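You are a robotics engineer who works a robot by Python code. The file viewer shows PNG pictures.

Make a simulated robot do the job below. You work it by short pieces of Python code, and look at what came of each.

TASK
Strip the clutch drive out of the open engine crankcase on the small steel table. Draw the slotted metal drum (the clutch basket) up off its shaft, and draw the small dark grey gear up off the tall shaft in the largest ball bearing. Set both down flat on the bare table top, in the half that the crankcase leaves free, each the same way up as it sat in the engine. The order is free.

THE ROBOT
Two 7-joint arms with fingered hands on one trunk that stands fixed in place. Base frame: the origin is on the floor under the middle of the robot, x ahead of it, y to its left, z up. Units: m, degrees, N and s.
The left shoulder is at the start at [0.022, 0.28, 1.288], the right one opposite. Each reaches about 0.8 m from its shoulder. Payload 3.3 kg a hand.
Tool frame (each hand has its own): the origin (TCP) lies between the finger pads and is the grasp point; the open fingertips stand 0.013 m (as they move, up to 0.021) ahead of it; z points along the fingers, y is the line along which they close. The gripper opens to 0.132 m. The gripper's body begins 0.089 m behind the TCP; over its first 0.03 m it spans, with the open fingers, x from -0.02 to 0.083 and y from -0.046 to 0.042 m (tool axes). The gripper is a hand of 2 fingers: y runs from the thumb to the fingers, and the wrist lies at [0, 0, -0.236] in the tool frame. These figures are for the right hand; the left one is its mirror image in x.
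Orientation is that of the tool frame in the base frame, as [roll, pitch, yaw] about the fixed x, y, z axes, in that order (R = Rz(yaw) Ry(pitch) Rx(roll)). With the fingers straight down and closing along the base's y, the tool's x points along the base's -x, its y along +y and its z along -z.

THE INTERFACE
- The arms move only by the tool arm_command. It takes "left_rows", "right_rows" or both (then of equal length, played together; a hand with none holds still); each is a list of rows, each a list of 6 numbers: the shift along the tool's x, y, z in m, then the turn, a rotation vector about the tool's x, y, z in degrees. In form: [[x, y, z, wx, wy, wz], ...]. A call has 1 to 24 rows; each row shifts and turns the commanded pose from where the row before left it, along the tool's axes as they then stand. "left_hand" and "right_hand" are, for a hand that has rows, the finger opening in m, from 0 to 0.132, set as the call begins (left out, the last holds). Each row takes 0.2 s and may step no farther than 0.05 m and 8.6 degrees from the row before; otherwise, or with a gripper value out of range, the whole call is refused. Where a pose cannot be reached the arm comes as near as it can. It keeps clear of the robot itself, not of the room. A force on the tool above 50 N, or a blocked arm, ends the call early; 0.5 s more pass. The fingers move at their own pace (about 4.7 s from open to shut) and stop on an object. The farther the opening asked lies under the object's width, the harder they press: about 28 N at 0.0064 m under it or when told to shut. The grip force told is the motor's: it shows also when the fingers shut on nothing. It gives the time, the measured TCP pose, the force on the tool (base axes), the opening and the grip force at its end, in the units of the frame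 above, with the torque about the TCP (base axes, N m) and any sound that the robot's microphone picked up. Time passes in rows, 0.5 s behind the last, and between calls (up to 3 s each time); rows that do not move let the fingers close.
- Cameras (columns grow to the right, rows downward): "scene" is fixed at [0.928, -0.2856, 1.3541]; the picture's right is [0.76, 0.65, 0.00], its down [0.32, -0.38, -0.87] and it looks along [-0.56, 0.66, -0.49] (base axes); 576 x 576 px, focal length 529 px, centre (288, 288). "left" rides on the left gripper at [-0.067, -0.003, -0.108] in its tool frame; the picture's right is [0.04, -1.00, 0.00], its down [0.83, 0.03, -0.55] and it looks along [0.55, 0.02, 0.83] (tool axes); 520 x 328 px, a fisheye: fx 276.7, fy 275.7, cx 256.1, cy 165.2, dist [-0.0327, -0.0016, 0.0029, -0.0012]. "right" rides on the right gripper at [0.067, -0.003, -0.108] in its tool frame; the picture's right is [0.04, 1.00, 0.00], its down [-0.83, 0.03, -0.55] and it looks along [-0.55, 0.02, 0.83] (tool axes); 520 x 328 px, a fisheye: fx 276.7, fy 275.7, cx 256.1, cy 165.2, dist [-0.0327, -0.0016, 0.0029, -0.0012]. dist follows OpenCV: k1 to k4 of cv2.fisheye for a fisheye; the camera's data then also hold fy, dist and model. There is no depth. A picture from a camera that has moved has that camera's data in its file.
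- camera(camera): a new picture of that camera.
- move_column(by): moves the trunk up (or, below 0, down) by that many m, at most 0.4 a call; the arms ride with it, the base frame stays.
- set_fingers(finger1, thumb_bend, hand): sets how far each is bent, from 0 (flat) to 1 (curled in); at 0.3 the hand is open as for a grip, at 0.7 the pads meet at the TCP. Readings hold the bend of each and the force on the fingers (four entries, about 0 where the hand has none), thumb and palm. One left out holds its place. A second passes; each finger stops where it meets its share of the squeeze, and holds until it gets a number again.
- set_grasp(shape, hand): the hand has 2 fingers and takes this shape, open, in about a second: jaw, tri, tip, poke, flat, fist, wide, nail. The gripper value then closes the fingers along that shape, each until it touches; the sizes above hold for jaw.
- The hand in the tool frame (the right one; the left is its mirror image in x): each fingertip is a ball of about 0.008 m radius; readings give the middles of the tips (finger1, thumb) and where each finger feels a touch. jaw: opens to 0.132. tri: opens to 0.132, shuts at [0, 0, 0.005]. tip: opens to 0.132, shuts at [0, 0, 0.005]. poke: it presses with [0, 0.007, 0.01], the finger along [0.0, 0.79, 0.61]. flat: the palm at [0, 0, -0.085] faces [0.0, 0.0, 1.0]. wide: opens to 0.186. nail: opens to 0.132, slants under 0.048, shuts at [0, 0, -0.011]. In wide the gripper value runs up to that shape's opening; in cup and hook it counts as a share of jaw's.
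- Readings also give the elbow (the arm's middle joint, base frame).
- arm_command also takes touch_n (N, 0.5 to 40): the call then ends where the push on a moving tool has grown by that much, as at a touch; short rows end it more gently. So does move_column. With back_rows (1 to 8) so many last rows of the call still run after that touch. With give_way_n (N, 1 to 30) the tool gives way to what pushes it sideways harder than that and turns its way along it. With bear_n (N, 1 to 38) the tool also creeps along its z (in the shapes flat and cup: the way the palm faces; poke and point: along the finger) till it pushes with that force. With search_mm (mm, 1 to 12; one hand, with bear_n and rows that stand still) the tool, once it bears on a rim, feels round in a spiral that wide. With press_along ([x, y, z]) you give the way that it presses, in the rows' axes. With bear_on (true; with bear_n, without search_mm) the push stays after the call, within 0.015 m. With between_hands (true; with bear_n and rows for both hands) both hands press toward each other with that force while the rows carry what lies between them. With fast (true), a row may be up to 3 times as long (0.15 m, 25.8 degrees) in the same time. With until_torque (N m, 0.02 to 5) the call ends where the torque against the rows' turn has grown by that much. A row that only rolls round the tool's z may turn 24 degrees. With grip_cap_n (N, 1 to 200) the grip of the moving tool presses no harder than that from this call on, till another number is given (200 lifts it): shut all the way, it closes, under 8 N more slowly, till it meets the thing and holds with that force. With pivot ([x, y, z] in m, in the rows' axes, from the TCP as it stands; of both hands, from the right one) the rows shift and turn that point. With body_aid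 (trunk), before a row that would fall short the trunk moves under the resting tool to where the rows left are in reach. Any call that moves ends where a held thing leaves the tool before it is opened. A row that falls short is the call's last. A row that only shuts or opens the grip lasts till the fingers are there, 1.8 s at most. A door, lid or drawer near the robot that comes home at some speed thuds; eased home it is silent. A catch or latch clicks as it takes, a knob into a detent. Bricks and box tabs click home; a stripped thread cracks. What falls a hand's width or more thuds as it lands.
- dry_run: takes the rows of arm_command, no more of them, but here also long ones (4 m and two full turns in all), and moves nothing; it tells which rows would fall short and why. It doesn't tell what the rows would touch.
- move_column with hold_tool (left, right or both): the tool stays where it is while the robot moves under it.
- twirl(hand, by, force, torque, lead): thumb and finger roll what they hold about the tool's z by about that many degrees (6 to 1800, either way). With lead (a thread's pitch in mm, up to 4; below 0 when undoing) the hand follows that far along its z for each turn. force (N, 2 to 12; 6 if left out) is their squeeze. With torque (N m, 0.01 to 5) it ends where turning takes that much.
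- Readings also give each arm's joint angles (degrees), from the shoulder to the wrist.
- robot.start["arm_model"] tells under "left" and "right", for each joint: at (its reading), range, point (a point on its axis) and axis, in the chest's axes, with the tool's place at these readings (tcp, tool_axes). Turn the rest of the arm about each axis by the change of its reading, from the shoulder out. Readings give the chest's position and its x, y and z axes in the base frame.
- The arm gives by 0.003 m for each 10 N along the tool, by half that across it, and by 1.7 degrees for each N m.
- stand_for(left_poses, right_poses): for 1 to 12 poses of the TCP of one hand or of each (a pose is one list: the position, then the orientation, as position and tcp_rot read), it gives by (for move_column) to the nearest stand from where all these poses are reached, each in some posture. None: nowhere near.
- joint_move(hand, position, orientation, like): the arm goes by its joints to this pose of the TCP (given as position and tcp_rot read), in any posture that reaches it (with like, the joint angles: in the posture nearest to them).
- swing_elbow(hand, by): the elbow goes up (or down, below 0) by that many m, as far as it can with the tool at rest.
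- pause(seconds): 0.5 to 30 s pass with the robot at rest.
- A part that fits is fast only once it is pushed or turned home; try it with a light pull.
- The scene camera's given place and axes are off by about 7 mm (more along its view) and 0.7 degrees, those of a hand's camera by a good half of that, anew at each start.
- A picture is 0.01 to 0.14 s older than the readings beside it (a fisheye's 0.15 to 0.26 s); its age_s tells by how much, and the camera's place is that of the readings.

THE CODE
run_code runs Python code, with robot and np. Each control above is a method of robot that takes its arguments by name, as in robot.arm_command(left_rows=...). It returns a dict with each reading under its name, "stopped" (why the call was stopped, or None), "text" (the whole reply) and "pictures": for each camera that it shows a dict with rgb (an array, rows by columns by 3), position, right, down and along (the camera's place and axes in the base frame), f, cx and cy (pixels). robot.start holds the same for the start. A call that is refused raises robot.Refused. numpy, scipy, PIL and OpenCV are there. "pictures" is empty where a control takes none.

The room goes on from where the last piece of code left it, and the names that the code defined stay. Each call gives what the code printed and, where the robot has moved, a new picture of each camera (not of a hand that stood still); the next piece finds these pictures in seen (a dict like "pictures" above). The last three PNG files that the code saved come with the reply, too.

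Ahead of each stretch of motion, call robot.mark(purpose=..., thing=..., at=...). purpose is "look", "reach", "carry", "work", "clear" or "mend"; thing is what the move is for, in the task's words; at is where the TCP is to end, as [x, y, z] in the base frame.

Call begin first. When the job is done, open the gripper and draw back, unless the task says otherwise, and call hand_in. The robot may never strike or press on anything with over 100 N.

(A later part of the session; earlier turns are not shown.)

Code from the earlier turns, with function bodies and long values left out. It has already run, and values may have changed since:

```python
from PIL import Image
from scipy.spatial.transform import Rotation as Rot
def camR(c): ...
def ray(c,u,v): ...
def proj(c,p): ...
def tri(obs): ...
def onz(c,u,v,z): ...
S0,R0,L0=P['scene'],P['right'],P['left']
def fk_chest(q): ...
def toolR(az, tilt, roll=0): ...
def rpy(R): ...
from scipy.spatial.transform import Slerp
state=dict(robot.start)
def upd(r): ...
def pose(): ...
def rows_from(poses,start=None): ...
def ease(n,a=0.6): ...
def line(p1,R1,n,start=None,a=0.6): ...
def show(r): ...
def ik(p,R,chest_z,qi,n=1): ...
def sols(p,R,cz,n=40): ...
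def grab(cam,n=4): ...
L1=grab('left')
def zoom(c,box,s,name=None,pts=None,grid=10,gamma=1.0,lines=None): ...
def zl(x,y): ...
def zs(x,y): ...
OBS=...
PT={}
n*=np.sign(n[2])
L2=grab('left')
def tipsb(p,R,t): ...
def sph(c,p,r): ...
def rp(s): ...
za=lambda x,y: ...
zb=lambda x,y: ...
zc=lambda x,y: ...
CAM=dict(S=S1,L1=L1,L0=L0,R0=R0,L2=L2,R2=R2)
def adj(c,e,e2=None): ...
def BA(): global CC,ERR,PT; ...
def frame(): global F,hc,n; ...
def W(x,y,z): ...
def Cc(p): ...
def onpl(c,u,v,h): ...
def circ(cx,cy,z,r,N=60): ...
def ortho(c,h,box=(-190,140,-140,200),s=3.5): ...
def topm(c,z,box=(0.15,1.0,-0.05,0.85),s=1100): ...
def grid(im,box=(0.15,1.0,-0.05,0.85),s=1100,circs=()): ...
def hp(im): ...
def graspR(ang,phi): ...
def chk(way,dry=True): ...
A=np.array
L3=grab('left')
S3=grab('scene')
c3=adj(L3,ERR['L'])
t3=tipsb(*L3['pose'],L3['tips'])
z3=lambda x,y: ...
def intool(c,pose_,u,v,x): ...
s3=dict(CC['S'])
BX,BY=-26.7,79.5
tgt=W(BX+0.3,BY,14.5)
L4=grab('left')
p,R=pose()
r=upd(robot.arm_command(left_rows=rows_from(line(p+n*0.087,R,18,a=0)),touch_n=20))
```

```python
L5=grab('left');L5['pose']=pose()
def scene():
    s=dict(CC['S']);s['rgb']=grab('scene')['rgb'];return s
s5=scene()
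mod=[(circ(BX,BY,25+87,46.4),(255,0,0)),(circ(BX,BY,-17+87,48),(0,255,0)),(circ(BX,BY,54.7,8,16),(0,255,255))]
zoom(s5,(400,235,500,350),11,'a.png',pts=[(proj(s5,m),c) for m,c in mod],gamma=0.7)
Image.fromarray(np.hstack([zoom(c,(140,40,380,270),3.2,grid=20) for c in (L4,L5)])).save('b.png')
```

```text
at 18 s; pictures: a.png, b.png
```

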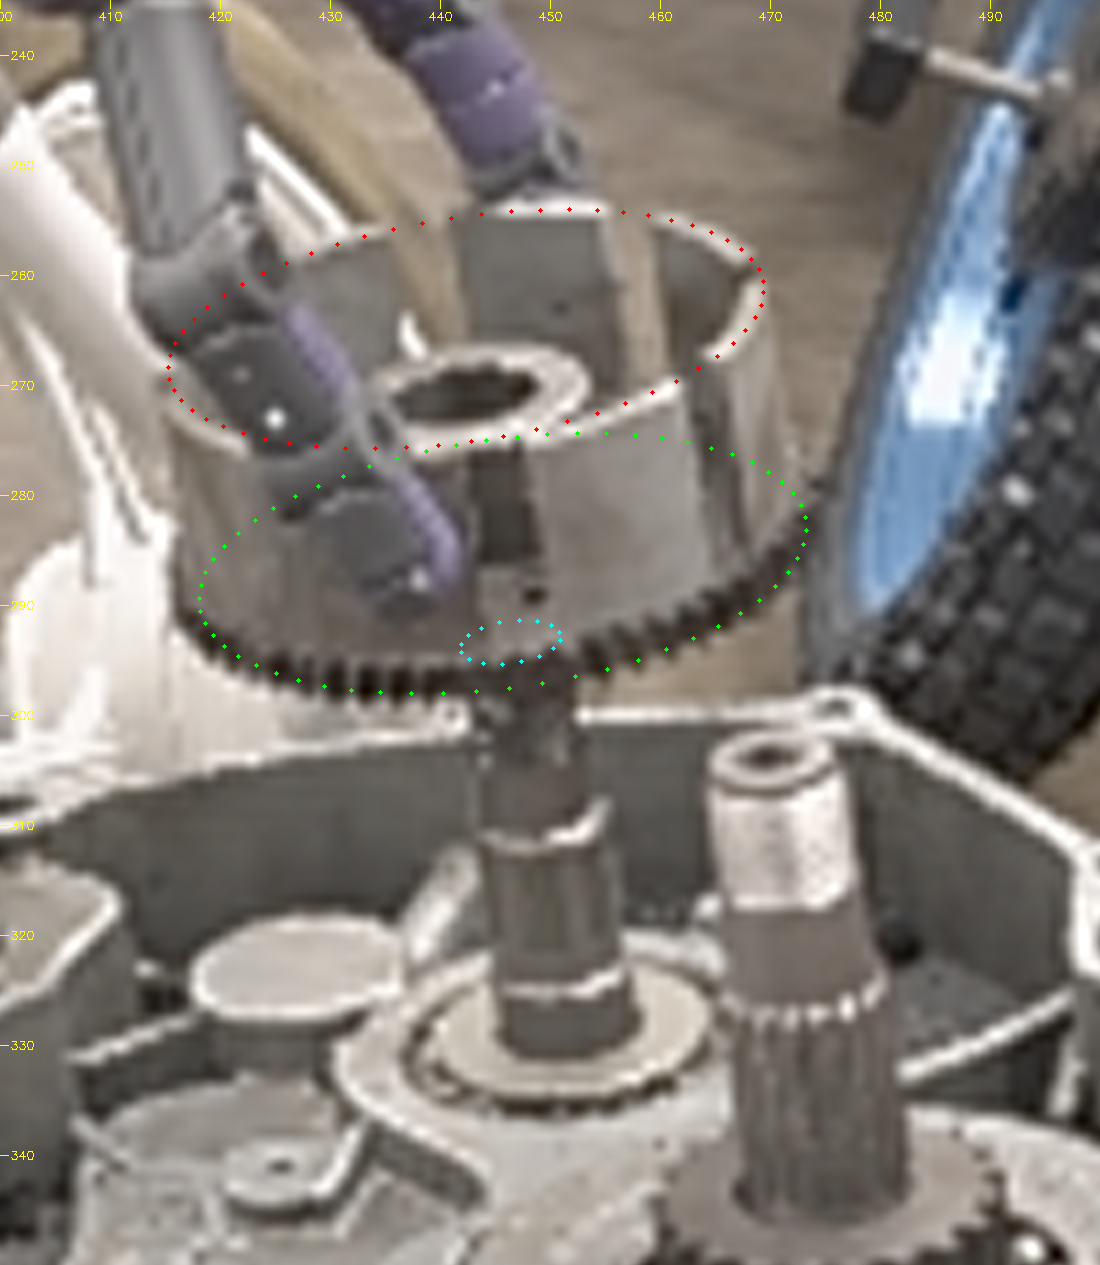

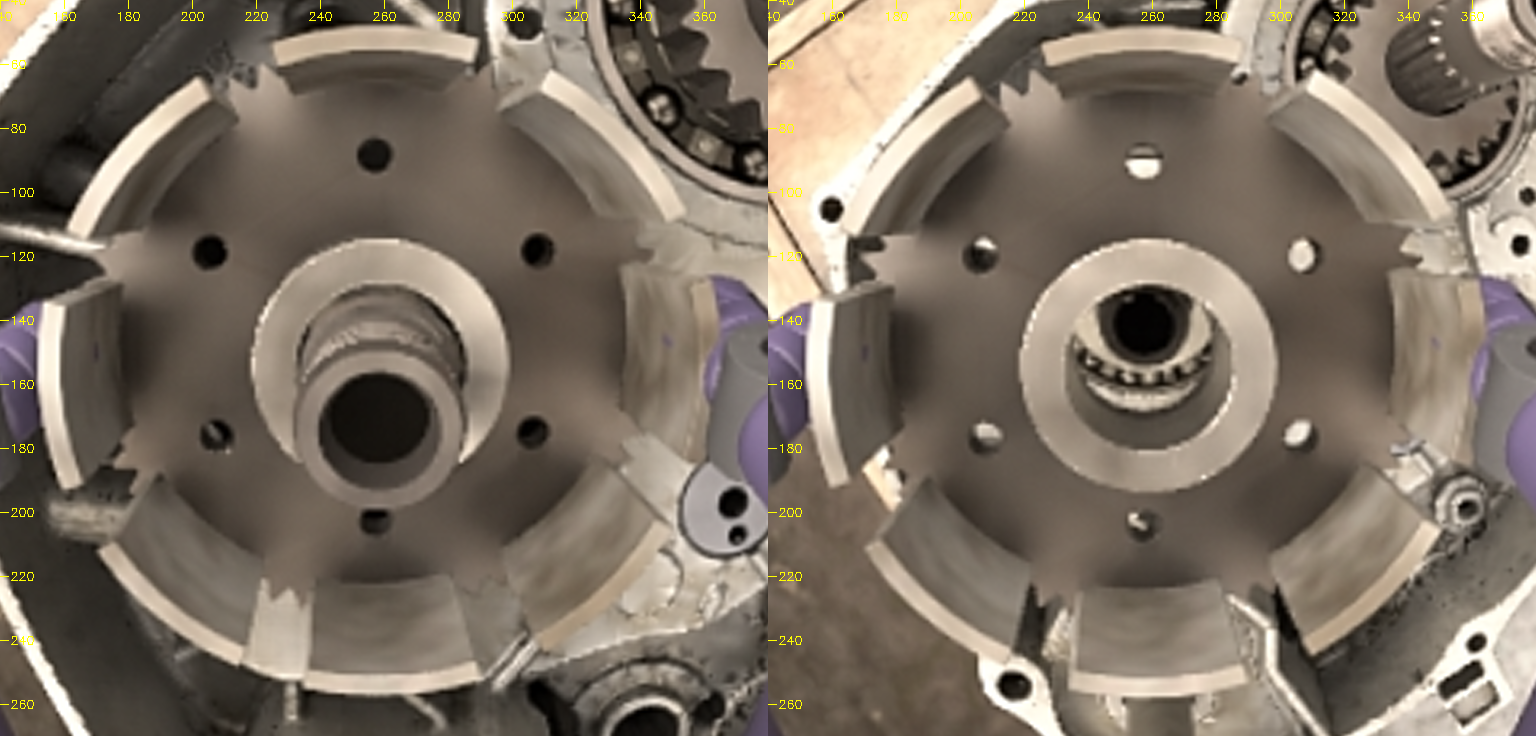

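```python
from scipy.interpolate import PchipInterpolator
def spline(way,N,a=0.85,start=None):
    p,R=start if start is not None else pose()
    Pp=A([p]+[w[0] for w in way]);Rv=A([np.zeros(3)]+[Rot.from_matrix(w[1]@R.T).as_rotvec() for w in way])
    s=np.r_[0,np.cumsum(np.linalg.norm(np.diff(Pp,axis=0),axis=1)+0.1*np.linalg.norm(np.diff(Rv,axis=0),axis=1))];s/=s[-1]
    fp,fr=PchipInterpolator(s,Pp),PchipInterpolator(s,Rv)
    return [(fp(t),Rot.from_rotvec(fr(t)).as_matrix()@R) for t in np.minimum(ease(N,a),1)]
def lev(R,frac,dyaw,ax=None):
    ax=n if ax is None else ax
    v=np.cross(ax,[0,0,1]);v=v/np.linalg.norm(v)*np.arccos(ax[2])
    return Rot.from_euler('z',dyaw,degrees=True).as_matrix()@Rot.from_rotvec(v*frac).as_matrix()@R
p,R=pose();axB=R.T@n
PB=A([0.542,0.287,0.691])
way=[(A([0.578,0.43,0.917]),lev(R,0.05,-2)),(A([0.558,0.325,0.872]),lev(R,0.2,-4)),(A([0.544,0.29,0.80]),lev(R,0.6,-5)),(PB+[0,0,0.05],lev(R,0.95,-5)),(PB+[0,0,0.016],lev(R,1,-5))]
ps=spline(way,18)
for a_,b_ in ps: print(a_,Cc(a_).round(0))
rows=rows_from(ps);d=robot.dry_run(left_rows=rows)['text'];print(d)
if d.startswith('every row'):
    robot.mark(purpose="carry",thing="clutch basket",at=[float(a) for a in PB])
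    r=upd(robot.arm_command(left_rows=rows));show(r);print(pose()[1]@axB)
    L6=grab('left');L6['pose']=pose();s6=scene()
    def hcirc(c,r,N=60):
        t=np.linspace(0,2*np.pi,N,endpoint=False);return A(c)+r*np.c_[np.cos(t),np.sin(t),0*t]
    p=pose()[0];u,v=proj(s6,p)[0].astype(int)
    zoom(s6,(u-50,v-50,u+50,v+50),10,'a.png',pts=[(proj(s6,hcirc(p+[0,0,0.0105],0.0464)),(255,0,0)),(proj(s6,hcirc(p-[0,0,0.0315],0.048)),(0,255,0))],gamma=0.7)
    Image.fromarray(np.hstack([zoom(c,(140,40,380,270),3.2,grid=20) for c in (L4,L6)])).save('b.png')
```

```text
[0.6012 0.5212 0.9258] [-29.  74. 102.]
[0.5978 0.5092 0.9254] [-36.  64. 104.]
[0.5932 0.4923 0.9244] [-44.  49. 105.]
[0.5878 0.4715 0.9225] [-56.  30. 106.]
[0.582  0.4476 0.9195] [-68.   9. 107.]
[0.5762 0.4213 0.9155] [-81. -15. 107.]
[0.5707 0.3912 0.9075] [-97. -43. 103.]
[0.5654 0.3602 0.895 ] [-113.  -71.   94.]
[0.5603 0.3338 0.8794] [-129.  -95.   83.]
[0.5548 0.3154 0.8608] [-144. -111.   68.]
[0.5489 0.3004 0.8354] [-161. -124.   46.]
[0.5447 0.2913 0.8085] [-174. -131.   22.]
[0.5432 0.2887 0.7845] [-183. -134.   -1.]
[0.5423 0.2874 0.7624] [-190. -134.  -21.]
[0.542  0.287  0.7427] [-196. -135.  -40.]
[0.542 0.287 0.726] [-201. -135.  -56.]
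[0.542  0.287  0.7137] [-204. -135.  -68.]
[0.542 0.287 0.707] [-206. -135.  -75.]
every row is in reach
left fingertips at the last pose, as now bent (base frame): [[0.539, 0.338, 0.702], [0.55, 0.234, 0.702]]
stopped None
time 22.6
left_position [0.5425, 0.2879, 0.7075]
left_tcp_rot [179.8, 22.0, -174.0]
left_contact_force [-0.2, 0.1, -7.1]
left_torque [0.0, -0.05, -0.02]
left_finger_gap 0.0875
left_finger_force 28.1
left_finger forces [27.9, 0.1, 0.0, 0.0, 28.1, 0.0]
left_fingertips [[0.0003, 0.0514, 0.0057], [-0.0003, -0.0533, 0.0049]]
left_joint angles [36.3, 5.3, -14.3, 89.5, 32.6, -99.5, 76.5]
left_elbow [0.2127, 0.2994, 0.8226]
chest position [0.0227, 0.0011, 1.0567]
+ left_touch [[0.0012, 0.0472, 0.0059], [0.0016, -0.0486, -0.0025]]
+ left joints allow a turn about the tool's z of [330.0, -130.0]
[-0.0058  0.0001  1.    ]
at 23 s; pictures: scene, left, a.png, b.png
```

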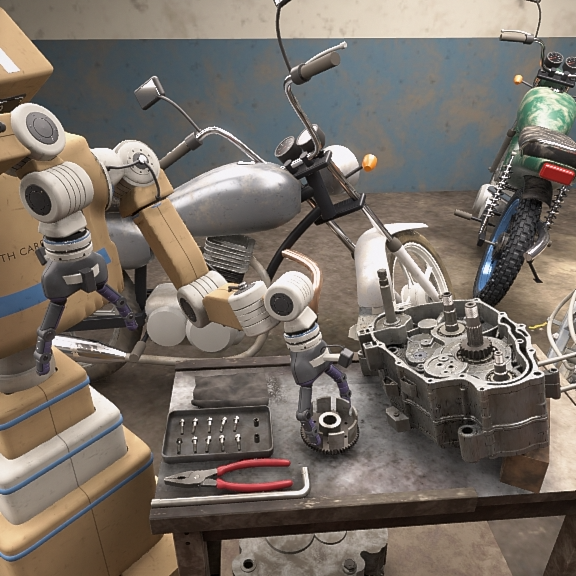

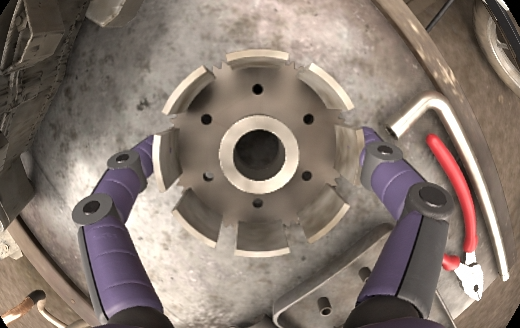

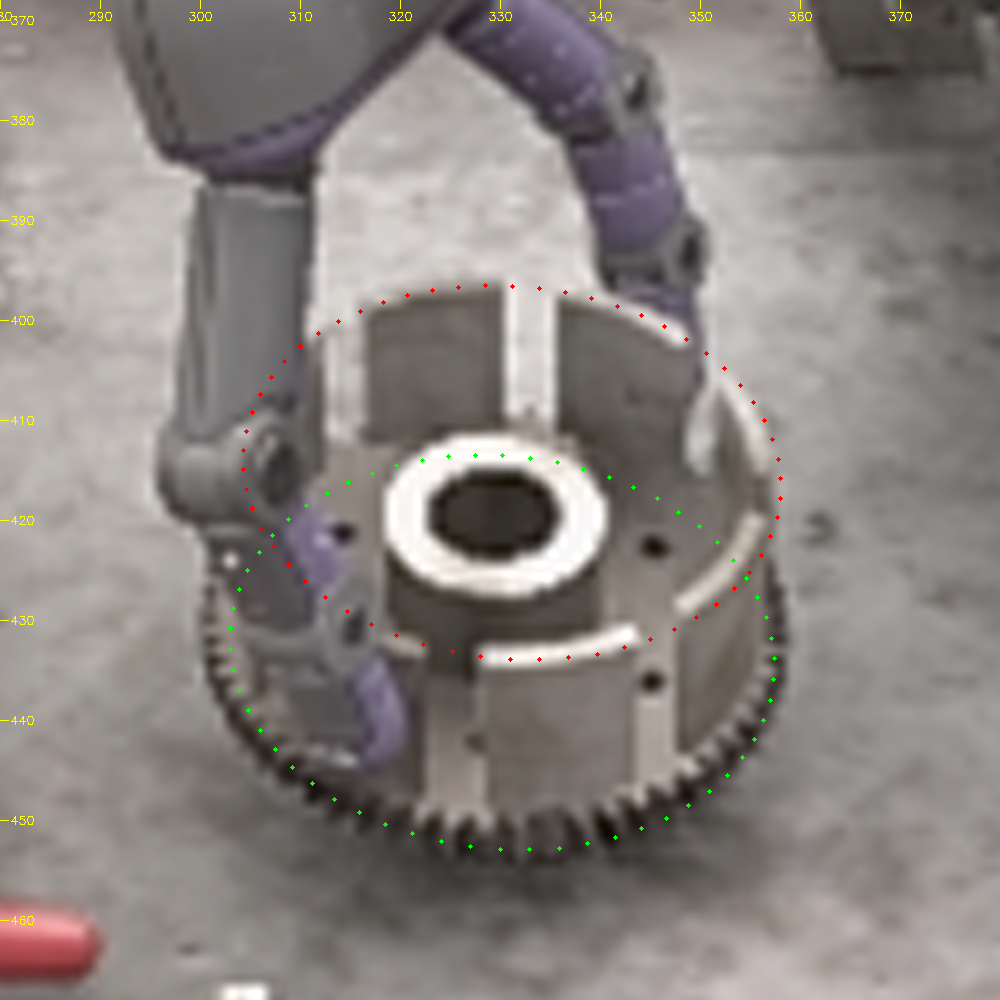

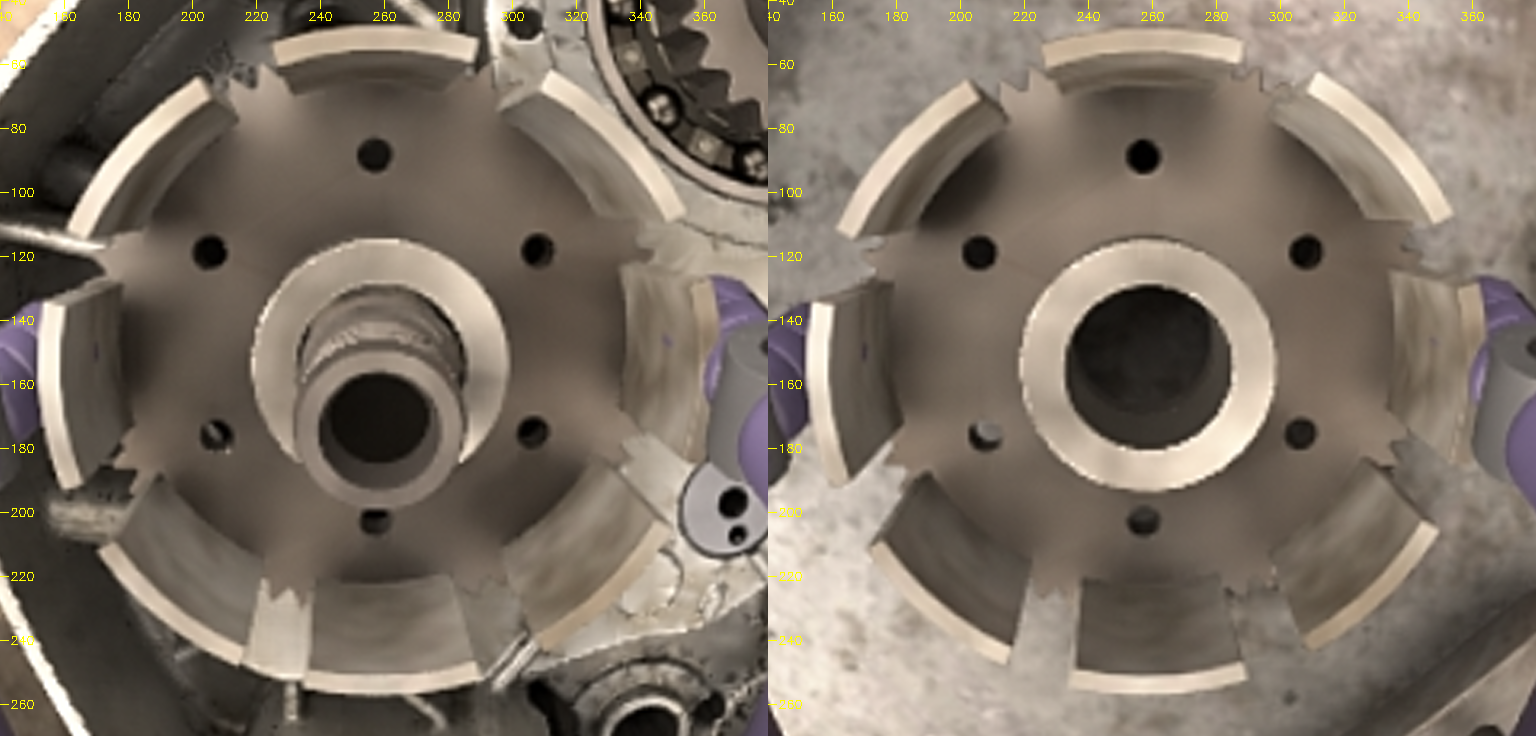

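```python
p,R=pose()
dz=np.cumsum([4,4,3,2,1.5,1.5,1.5,1.5,1.5,1.5,1.5])*1e-3
r=upd(robot.arm_command(left_rows=rows_from([(p-[0,0,d],R) for d in dz]),touch_n=5));show(r)
```

```text
stopped stopped in row 9 (left hand): the force on the tool changed by as much as was asked; the commanded pose now lies on the row's line, as far along as the tool got
time 24.9
left_position [0.5428, 0.2871, 0.6928]
left_tcp_rot [-179.8, 22.0, -173.8]
left_contact_force [0.2, 1.0, -6.0]
left_torque [-0.03, 0.02, 0.0]
left_finger_gap 0.0874
left_finger_force 27.8
left_finger forces [28.4, 0.0, 0.0, 0.1, 28.6, 0.0]
left_fingertips [[0.0003, 0.0514, 0.0057], [-0.0003, -0.0533, 0.0049]]
left_joint angles [34.9, 3.8, -12.6, 87.8, 32.5, -96.4, 75.3]
left_elbow [0.2051, 0.2926, 0.8193]
chest position [0.0225, 0.001, 1.0566]
+ left_touch [[0.0009, 0.0468, 0.0048], [0.0009, -0.0487, -0.0017]]
+ left joints allow a turn about the tool's z of [330.0, -140.0]
+ stopped in row 9 (left hand) the force on the tool changed by as much as was asked; the commanded pose now lies on the row's line, as far along as the tool got
at 25 s; pictures: scene, left
```

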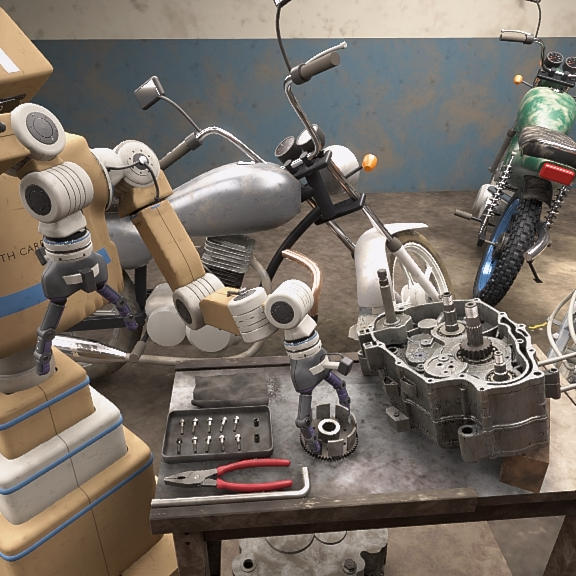

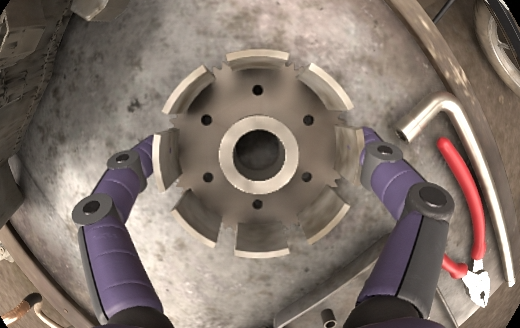

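```python
p,R=pose()
tgt=p+[0.002,0,0.05]
robot.mark(purpose="clear",thing="clutch basket",at=[float(a) for a in tgt])
R_up=R@Rot.from_euler('y',-4,degrees=True).as_matrix()
print(rpy(R_up))
r=upd(robot.arm_command(left_rows=[[0]*6]+rows_from(line(tgt,R_up,3)),left_hand=0.114));show(r)
L7=grab('left');L7['pose']=pose()
s7=scene()
GX,GY=27.8,-2.9
mod=[(circ(GX,GY,0.4,25.5,40),(255,0,0)),(circ(GX,GY,-15,25.5,40),(0,255,0)),(circ(GX,GY,-20,35,40),(0,255,255)),(circ(GX,GY,-21,54,60),(255,0,255))]
zoom(s7,(430,290,530,390),11,'a.png',pts=[(proj(s7,m),c) for m,c in mod],gamma=0.7)
zoom(CC['L2'],(255,5,385,125),9,'b.png',pts=[(proj(CC['L2'],m),c) for m,c in mod])
```

```text
[np.float64(-179.7936827060753), np.float64(25.999974881305274), np.float64(-173.78447779704175)]
stopped None
time 27.4
left_position [0.5442, 0.2867, 0.7424]
left_tcp_rot [179.6, 25.8, -174.0]
left_contact_force [-0.1, -0.2, -0.6]
left_torque [0.03, -0.01, 0.02]
left_finger_gap 0.1149
left_finger_force 0.1
left_finger forces [0.0, 0.0, 0.0, 0.1, 0.0, 0.0]
left_fingertips [[0.0003, 0.0643, 0.0053], [0.0004, -0.0652, 0.0059]]
left_joint angles [37.4, 8.0, -17.4, 95.3, 33.5, -102.3, 78.9]
left_elbow [0.2171, 0.3123, 0.8249]
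chest position [0.0205, 0.001, 1.0562]
+ left joints allow a turn about the tool's z of [320.0, -120.0]
at 27 s; pictures: scene, left, a.png, b.png
```

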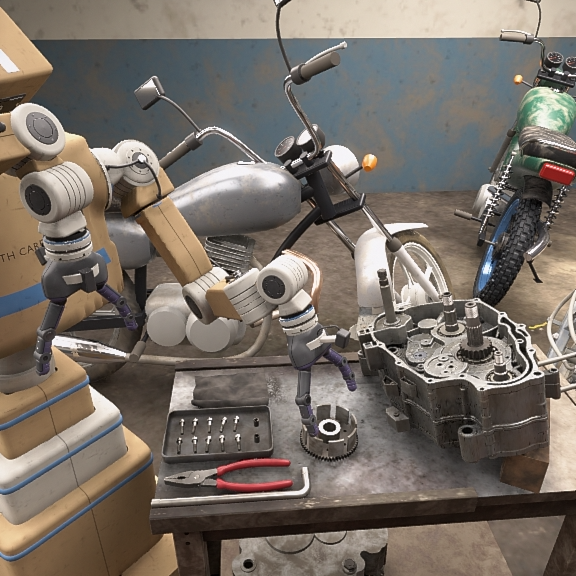

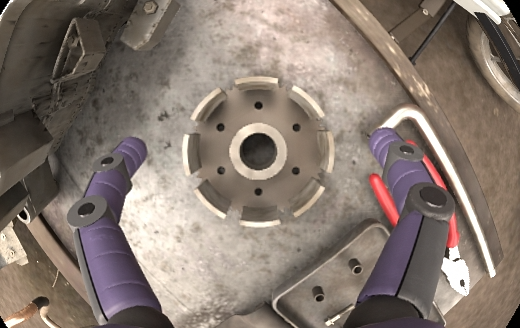

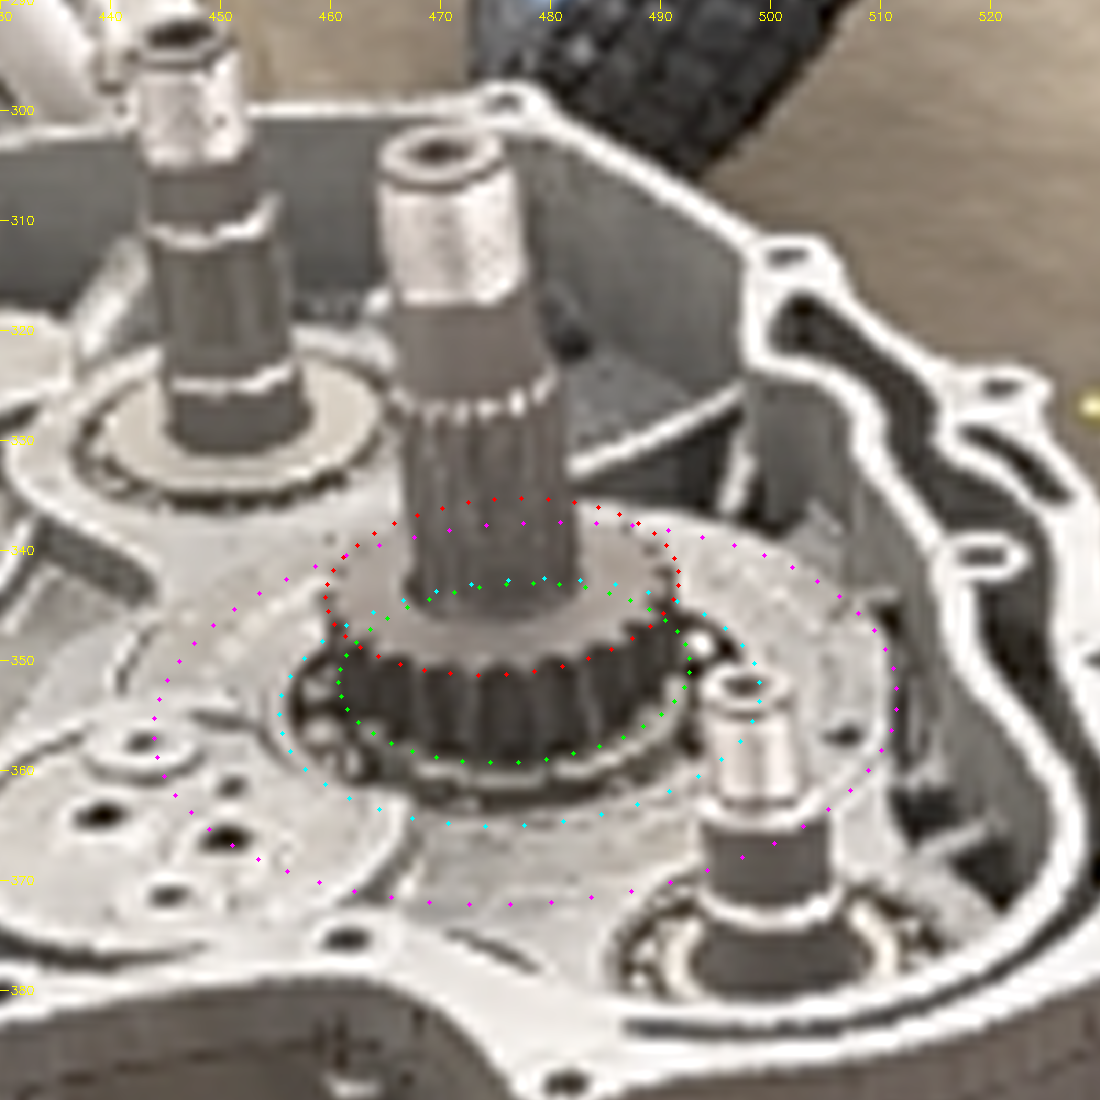

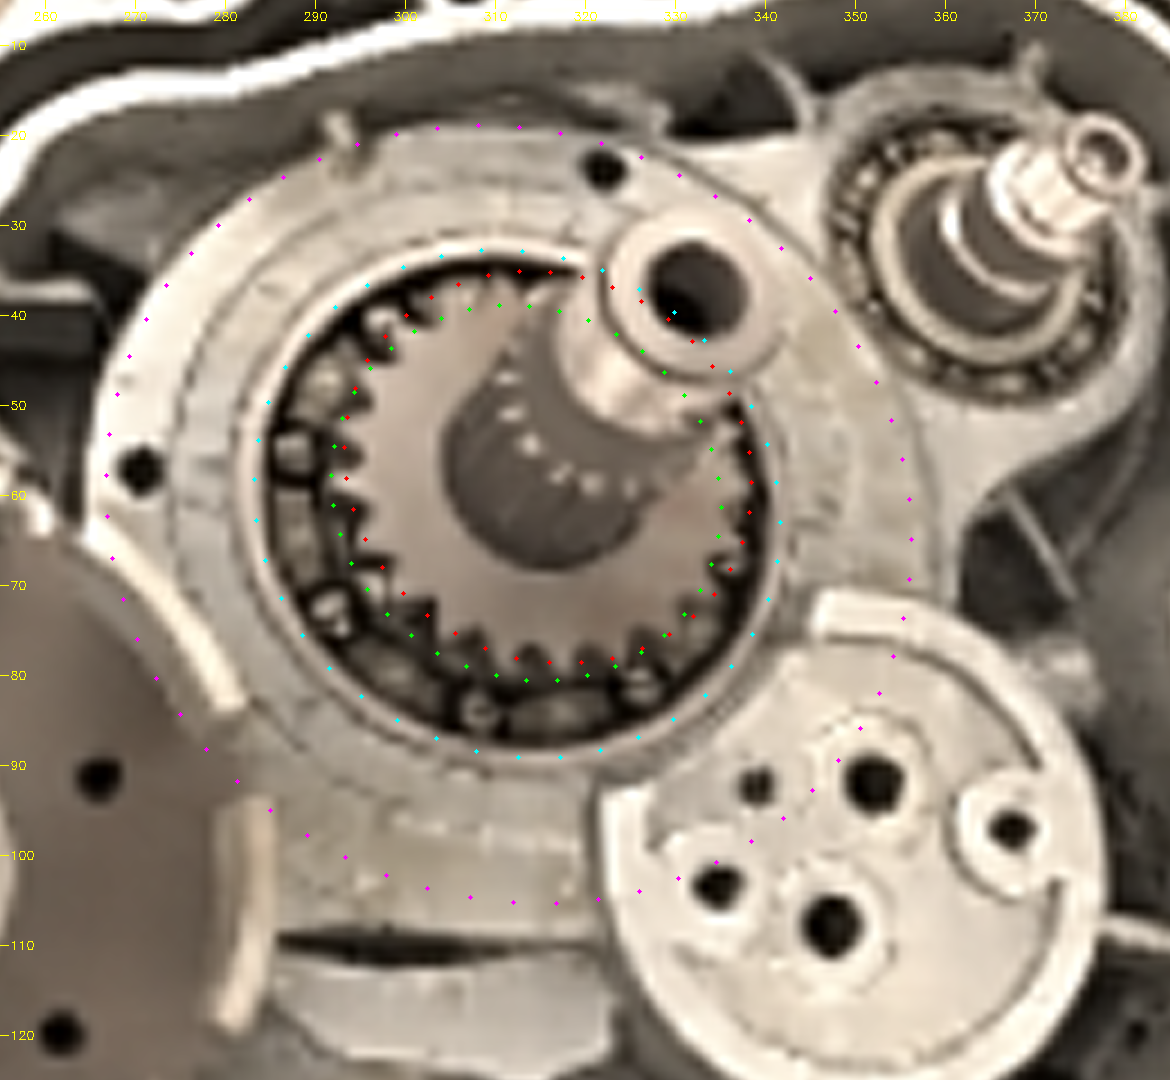

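```python
RG=graspR(96,27)
GT=W(GX,GY,-7)-RG[:,2]*0.005
pre=GT-RG[:,2]*0.042
p,R=pose();sl=Slerp([0,1],Rot.from_matrix([R,RG]))
way=[(A([0.556,0.297,0.815]),sl(0.4).as_matrix()),(A([0.585,0.345,0.872]),sl(0.7).as_matrix()),(A([0.625,0.42,0.89]),sl(0.92).as_matrix()),(GT-RG[:,2]*0.066+[-0.003,-0.003,-0.003],RG),(pre,RG)]
ps=spline(way,14)
for i,(a_,b_) in enumerate(ps):
    g=max(0.042,0.065-0.014*0.2*i);print(Cc(a_).round(0),Cc(a_+b_@[0,g,0.005]).round(0),Cc(a_+b_@[0,-g,0.005]).round(0))
rows=rows_from(ps);d=robot.dry_run(left_rows=rows+rows_from([(GT,RG),(GT+n*0.103,RG)],start=ps[-1]))['text'];print(d)
if d.startswith('every row'):
    robot.mark(purpose="reach",thing="small dark grey gear",at=[float(a) for a in GT])
    r=upd(robot.arm_command(left_rows=rows,left_hand=0.067));show(r);print(pre,rpy(RG))
    L8=grab('left');L8['pose']=pose();s8=scene()
    c8=adj(L8,ERR['L']);t8=tipsb(*L8['pose'],state['left_fingertips']);print([Cc(t) for t in t8])
    zoom(c8,(110,20,410,300),4.2,'a.png',pts=[(proj(c8,circ(GX,GY,0.5,25.7)),(255,0,0)),(proj(c8,A(list(PT.values()))),(0,255,0))]+[(sph(c8,p,0.008),(0,255,255)) for p in t8],grid=20)
    zoom(s8,(370,210,540,390),6,'b.png',pts=[(sph(s8,p,0.008),(0,255,255)) for p in t8],gamma=0.8)
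```

```text
[-192. -136.  -34.] [-181.  -72.  -42.] [-201. -200.  -37.]
[-187. -135.  -22.] [-177.  -74.  -28.] [-194. -197.  -24.]
[-178. -134.   -5.] [-171.  -75.  -11.] [-184. -193.   -8.]
[-167. -131.   14.] [-162.  -75.    9.] [-170. -188.   11.]
[-153. -126.   34.] [-150.  -72.   29.] [-154. -180.   30.]
[-133. -113.   54.] [-130.  -62.   48.] [-132. -164.   49.]
[-110.  -95.   67.] [-109.  -46.   62.] [-107. -143.   62.]
[-88. -74.  71.] [-88. -29.  67.] [ -85. -120.   67.]
[-66. -51.  73.] [-67.  -8.  68.] [-61. -93.  68.]
[-45. -31.  70.] [-46.  11.  65.] [-40. -73.  65.]
[-25. -16.  62.] [-27.  26.  58.] [-19. -58.  58.]
[-8. -8. 54.] [-10.  34.  50.] [ -1. -50.  50.]
[ 2. -6. 42.] [-0. 36. 38.] [  9. -47.  38.]
[ 7. -5. 35.] [ 4. 37. 30.] [ 13. -47.  30.]
every row is in reach
left fingertips at the last pose, as now bent (base frame): [[0.654, 0.524, 0.932], [0.702, 0.402, 0.936]]
stopped None
time 30.5
left_position [0.6745, 0.4615, 0.8697]
left_tcp_rot [-177.5, 42.5, -156.7]
left_contact_force [-0.5, 0.8, -0.4]
left_torque [-0.01, -0.02, 0.0]
left_finger_gap 0.0677
left_finger_force 0.0
left_finger forces [0.0, 0.0, 0.1, 0.0, 0.0, 0.0]
left_fingertips [[-0.0002, 0.0412, 0.0053], [-0.0001, -0.0435, 0.0052]]
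left_joint angles [62.7, 10.2, 4.4, 64.5, 26.2, -79.6, 74.3]
left_elbow [0.2958, 0.3353, 0.9294]
chest position [0.0213, 0.0021, 1.0579]
+ left joints allow a turn about the tool's z of [360.0, -230.0]
[0.6738 0.4594 0.8707] [np.float64(-177.74757478878672), np.float64(42.88619360286955), np.float64(-156.7963411345802)]
[array([ 5.6833, 37.9232, 28.7456]), array([ 14.3963, -46.3269,  29.0885])]
at 31 s; pictures: scene, left, a.png, b.png
```

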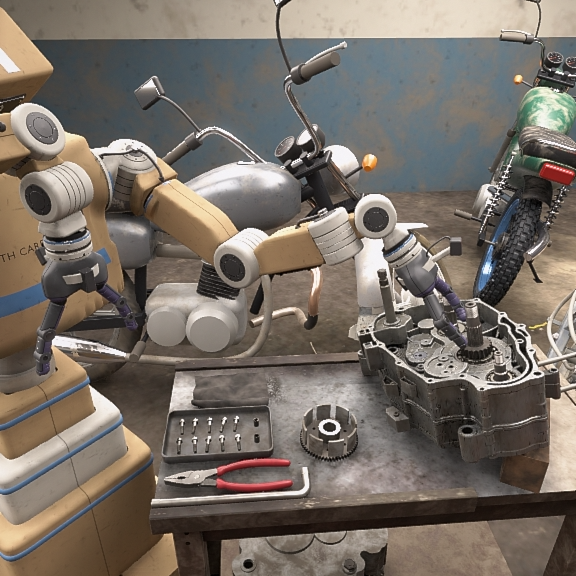

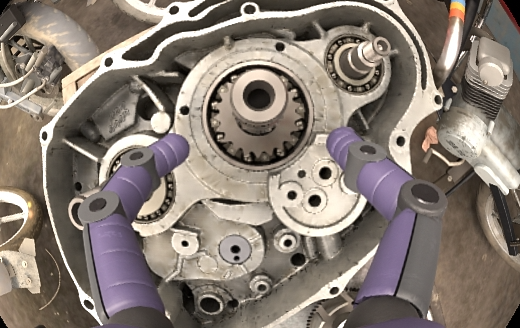

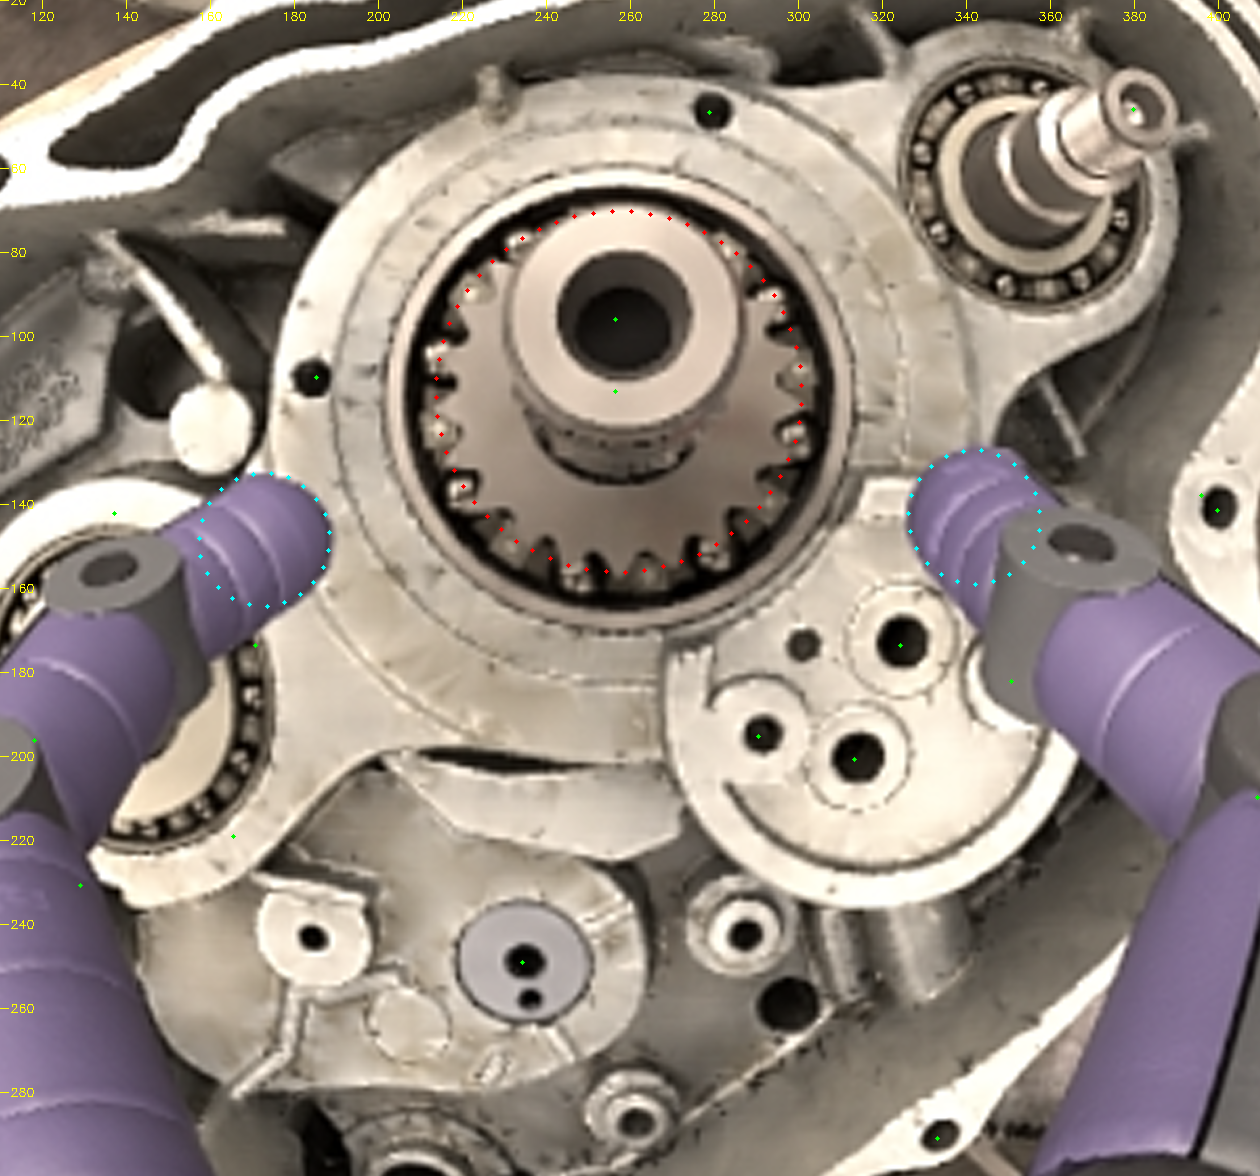

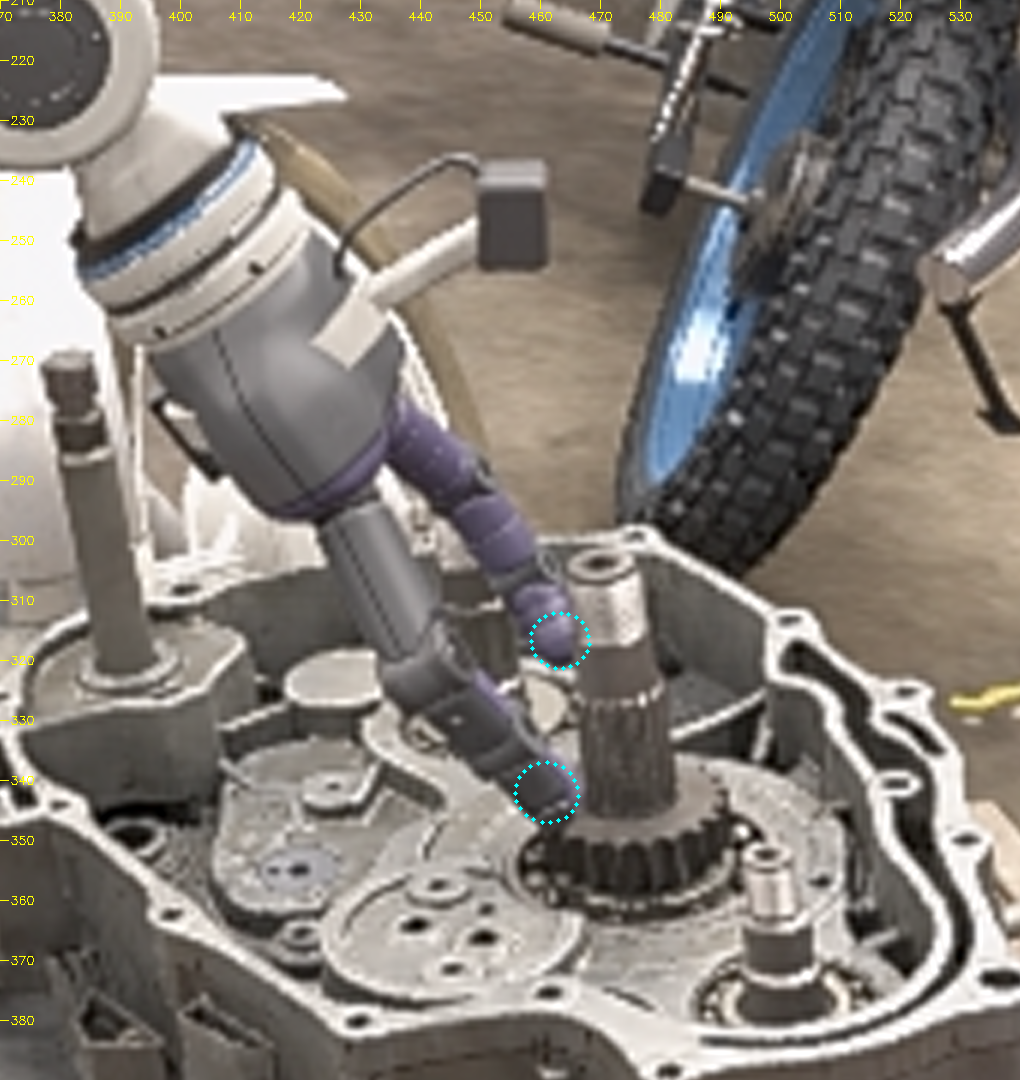

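```python
for k,uv in dict(ctop=(624,316),q2=(711,110),q3=(312,377),q1=(525,961),p4=(762,735),p2=(857,757),p1=(902,641),h9=(1218,507),h11=(940,1136),stop=(1138,107)).items(): OBS[k]['L8']=z3(*uv)
CAM['L8']=L8;sd=BA();frame()
for k in ['ctop','gear','q2','q3']: print(k,PT[k],Cc(PT[k]).round(1))
off=np.mean([c['pose'][1].T@(c['position']-c['pose'][0]) for c in (L0,L1,L2,L3,L4,L5,L6,L7,L8)],0)
p,R=pose()
pest=CC['L8']['position']-camR(L8)@ERR['L'][:3]*1e-3-R@off
print(off,p,pest)
GX,GY=Cc(PT['ctop'])[:2]
GT=W(GX+0.8,GY,-7)-R@[0,-0.0008,0.005]
print(R.T@(GT-pest))
if np.linalg.norm(p-pest)<0.003:
    r=upd(robot.arm_command(left_rows=rows_from(line(GT,R,5,start=(pest,R)),start=(pest,R)),touch_n=6));show(r);print(Cc(pose()[0]),Cc(GT))
    if not r['stopped']:
        r=upd(robot.arm_command(left_rows=[[0]*6]*2,left_hand=0.0));show(r);print(Cc(pose()[0]))
```

```text
rms 0.4832134259361741 3.7698703189774583 {'S': array([ 1.2798,  1.2566, -6.0007,  0.3602,  0.2153,  0.0231]), 'L': array([-1.2626,  3.2209,  0.0275,  0.1761,  0.3811, -0.0336]), 'R': array([-0.6761, -0.7352,  1.8587,  0.1499,  0.0799,  0.1263])} 0.7922587275623483
[[ 0.0463 -0.0158 -0.0042  0.0061  0.0031 -0.0038]
 [ 1.1448  0.337   0.3881  0.0141 -0.0629 -0.0072]
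 [-0.1297  0.2032 -0.06    0.0252  0.0145 -0.0054]
 [-0.0894  0.3042  0.0651  0.0328  0.0067  0.0134]
 [ 0.3317 -0.3036  0.0079 -0.0118  0.0111  0.0103]
 [ 0.0752 -0.3619 -0.1434 -0.0254  0.0014 -0.0167]
 [-0.9361 -0.2838  0.224  -0.0117 -0.0108  0.003 ]
 [-0.2228  0.2416 -0.0682 -0.0213  0.0124 -0.0194]]
n [-0.265  -0.0755  0.9613] 15.99624743640644 15.90429522167907 [-0.3 -0.1  0.3  0.2 -0.5  0.2 -0.  -0.1  0.  -0.   0.2 -0.1  0.2]
ctop [0.6824 0.4638 0.9152] [27.8 -3.1 74.9]
gear [0.7017 0.47   0.8435] [27.5 -2.5  0.4]
q2 [0.7543 0.4731 0.8391] [ 75.7 -13.9 -18. ]
q3 [0.6941 0.5191 0.8249] [ 28.2  46.8 -19.1]
[-0.0678 -0.0033 -0.1087] [0.6745 0.4615 0.8697] [0.674  0.4612 0.8708]
[-0.0005 -0.0011  0.0418]
stopped None
time 33.2
left_position [0.7021, 0.4687, 0.8391]
left_tcp_rot [-177.6, 42.8, -156.8]
left_contact_force [0.1, -0.5, 2.1]
left_torque [0.04, 0.02, -0.01]
left_finger_gap 0.0671
left_finger_force 0.1
left_finger forces [2.3, 0.0, 0.0, 0.0, 0.0, 0.0]
left_fingertips [[-0.0002, 0.0412, 0.0053], [-0.0001, -0.0435, 0.0052]]
left_joint angles [66.6, 9.0, 9.0, 50.0, 21.4, -67.8, 75.7]
left_elbow [0.2997, 0.329, 0.9431]
chest position [0.0211, 0.0019, 1.0579]
+ left_touch [[0.0046, 0.0423, 0.0142], None]
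+ left joints allow a turn about the tool's z of [360.0, -230.0]
[26.3025 -3.7925 -3.788 ] [26.2896 -2.5232 -2.5326]
stopped None
time 34.9
left_position [0.7015, 0.4674, 0.8375]
left_tcp_rot [-177.7, 42.6, -156.8]
left_contact_force [1.0, -0.4, 0.9]
left_torque [0.07, 0.03, 0.0]
left_finger_gap 0.0462
left_finger_force 27.8
left_finger forces [27.7, 0.1, 0.0, 0.1, 27.4, 0.0]
left_fingertips [[-0.0004, 0.0312, 0.0043], [0.0008, -0.0289, 0.0037]]
left_joint angles [66.5, 8.9, 9.0, 50.1, 21.4, -67.8, 75.7]
left_elbow [0.2997, 0.329, 0.9431]
chest position [0.0212, 0.0018, 1.0579]
+ left_mean force [-0.14, -0.29, 2.52]
+ left_touch [[0.0005, 0.0268, 0.0053], [-0.0005, -0.0235, 0.0038]]
+ right_mean force [-0.08, -0.15, -0.06]
+ left joints allow a turn about the tool's z of [360.0, -230.0]
[24.9645 -4.8784 -5.0688]
at 35 s; pictures: scene, left
```

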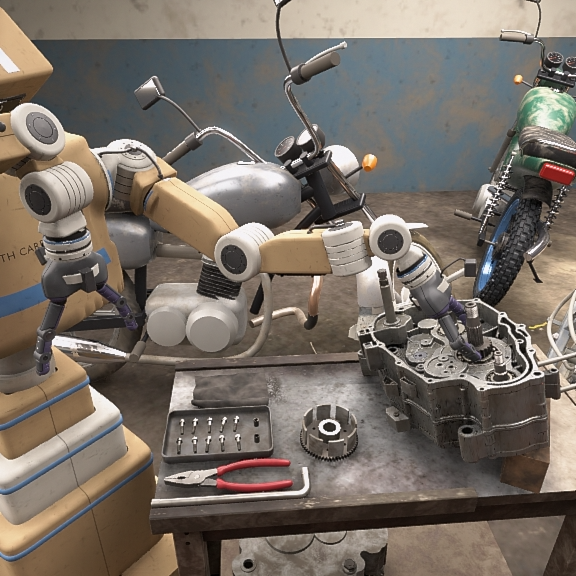

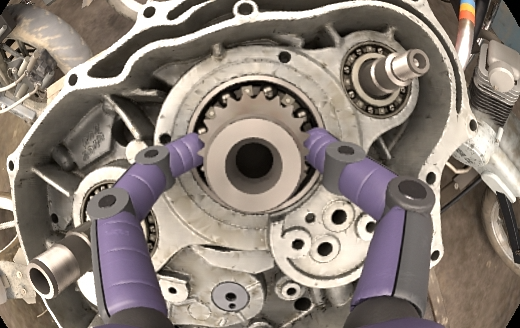

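```python
L9=grab('left');L9['pose']=pose()
p,R=pose();axG=R.T@n
robot.mark(purpose="work",thing="small dark grey gear",at=[float(a) for a in p+n*0.106])
r=upd(robot.arm_command(left_rows=rows_from(line(p+n*0.106,R,22,a=0)),touch_n=16));show(r);print(Cc(pose()[0]))
L10=grab('left');L10['pose']=pose();s10=scene()
dh=Cc(pose()[0])[2]+4.5
mod=[(circ(GX,GY,0.5+dh,25.7,40),(255,0,0)),(circ(GX,GY,-15+dh,25.7,40),(0,255,0)),(circ(GX,GY,75,9,16),(0,255,255))]
zoom(s10,(420,250,520,370),10,'a.png',pts=[(proj(s10,m),c) for m,c in mod],gamma=0.7)
Image.fromarray(np.hstack([zoom(c,(170,60,350,240),4,grid=20) for c in (L9,L10)])).save('b.png')
```

```text
stopped None
time 39.7
left_position [0.6747, 0.4618, 0.9404]
left_tcp_rot [-177.7, 42.6, -156.7]
left_contact_force [0.3, 0.4, -1.1]
left_torque [-0.01, -0.02, -0.01]
left_finger_gap 0.0462
left_finger_force 27.7
left_finger forces [26.2, 0.0, 0.0, 0.1, 26.3, 0.0]
left_fingertips [[-0.0004, 0.0312, 0.0043], [0.0008, -0.0289, 0.0037]]
left_joint angles [71.4, 12.8, -1.0, 63.1, 29.0, -87.5, 73.8]
left_elbow [0.3072, 0.3454, 0.9669]
chest position [0.0214, 0.0023, 1.0579]
+ left_touch [[0.0004, 0.027, 0.0039], [-0.0012, -0.0237, 0.0042]]
+ left joints allow a turn about the tool's z of [360.0, -230.0]
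[ 27.0698  -2.92   101.3724]
at 40 s; pictures: scene, left, a.png, b.png
```

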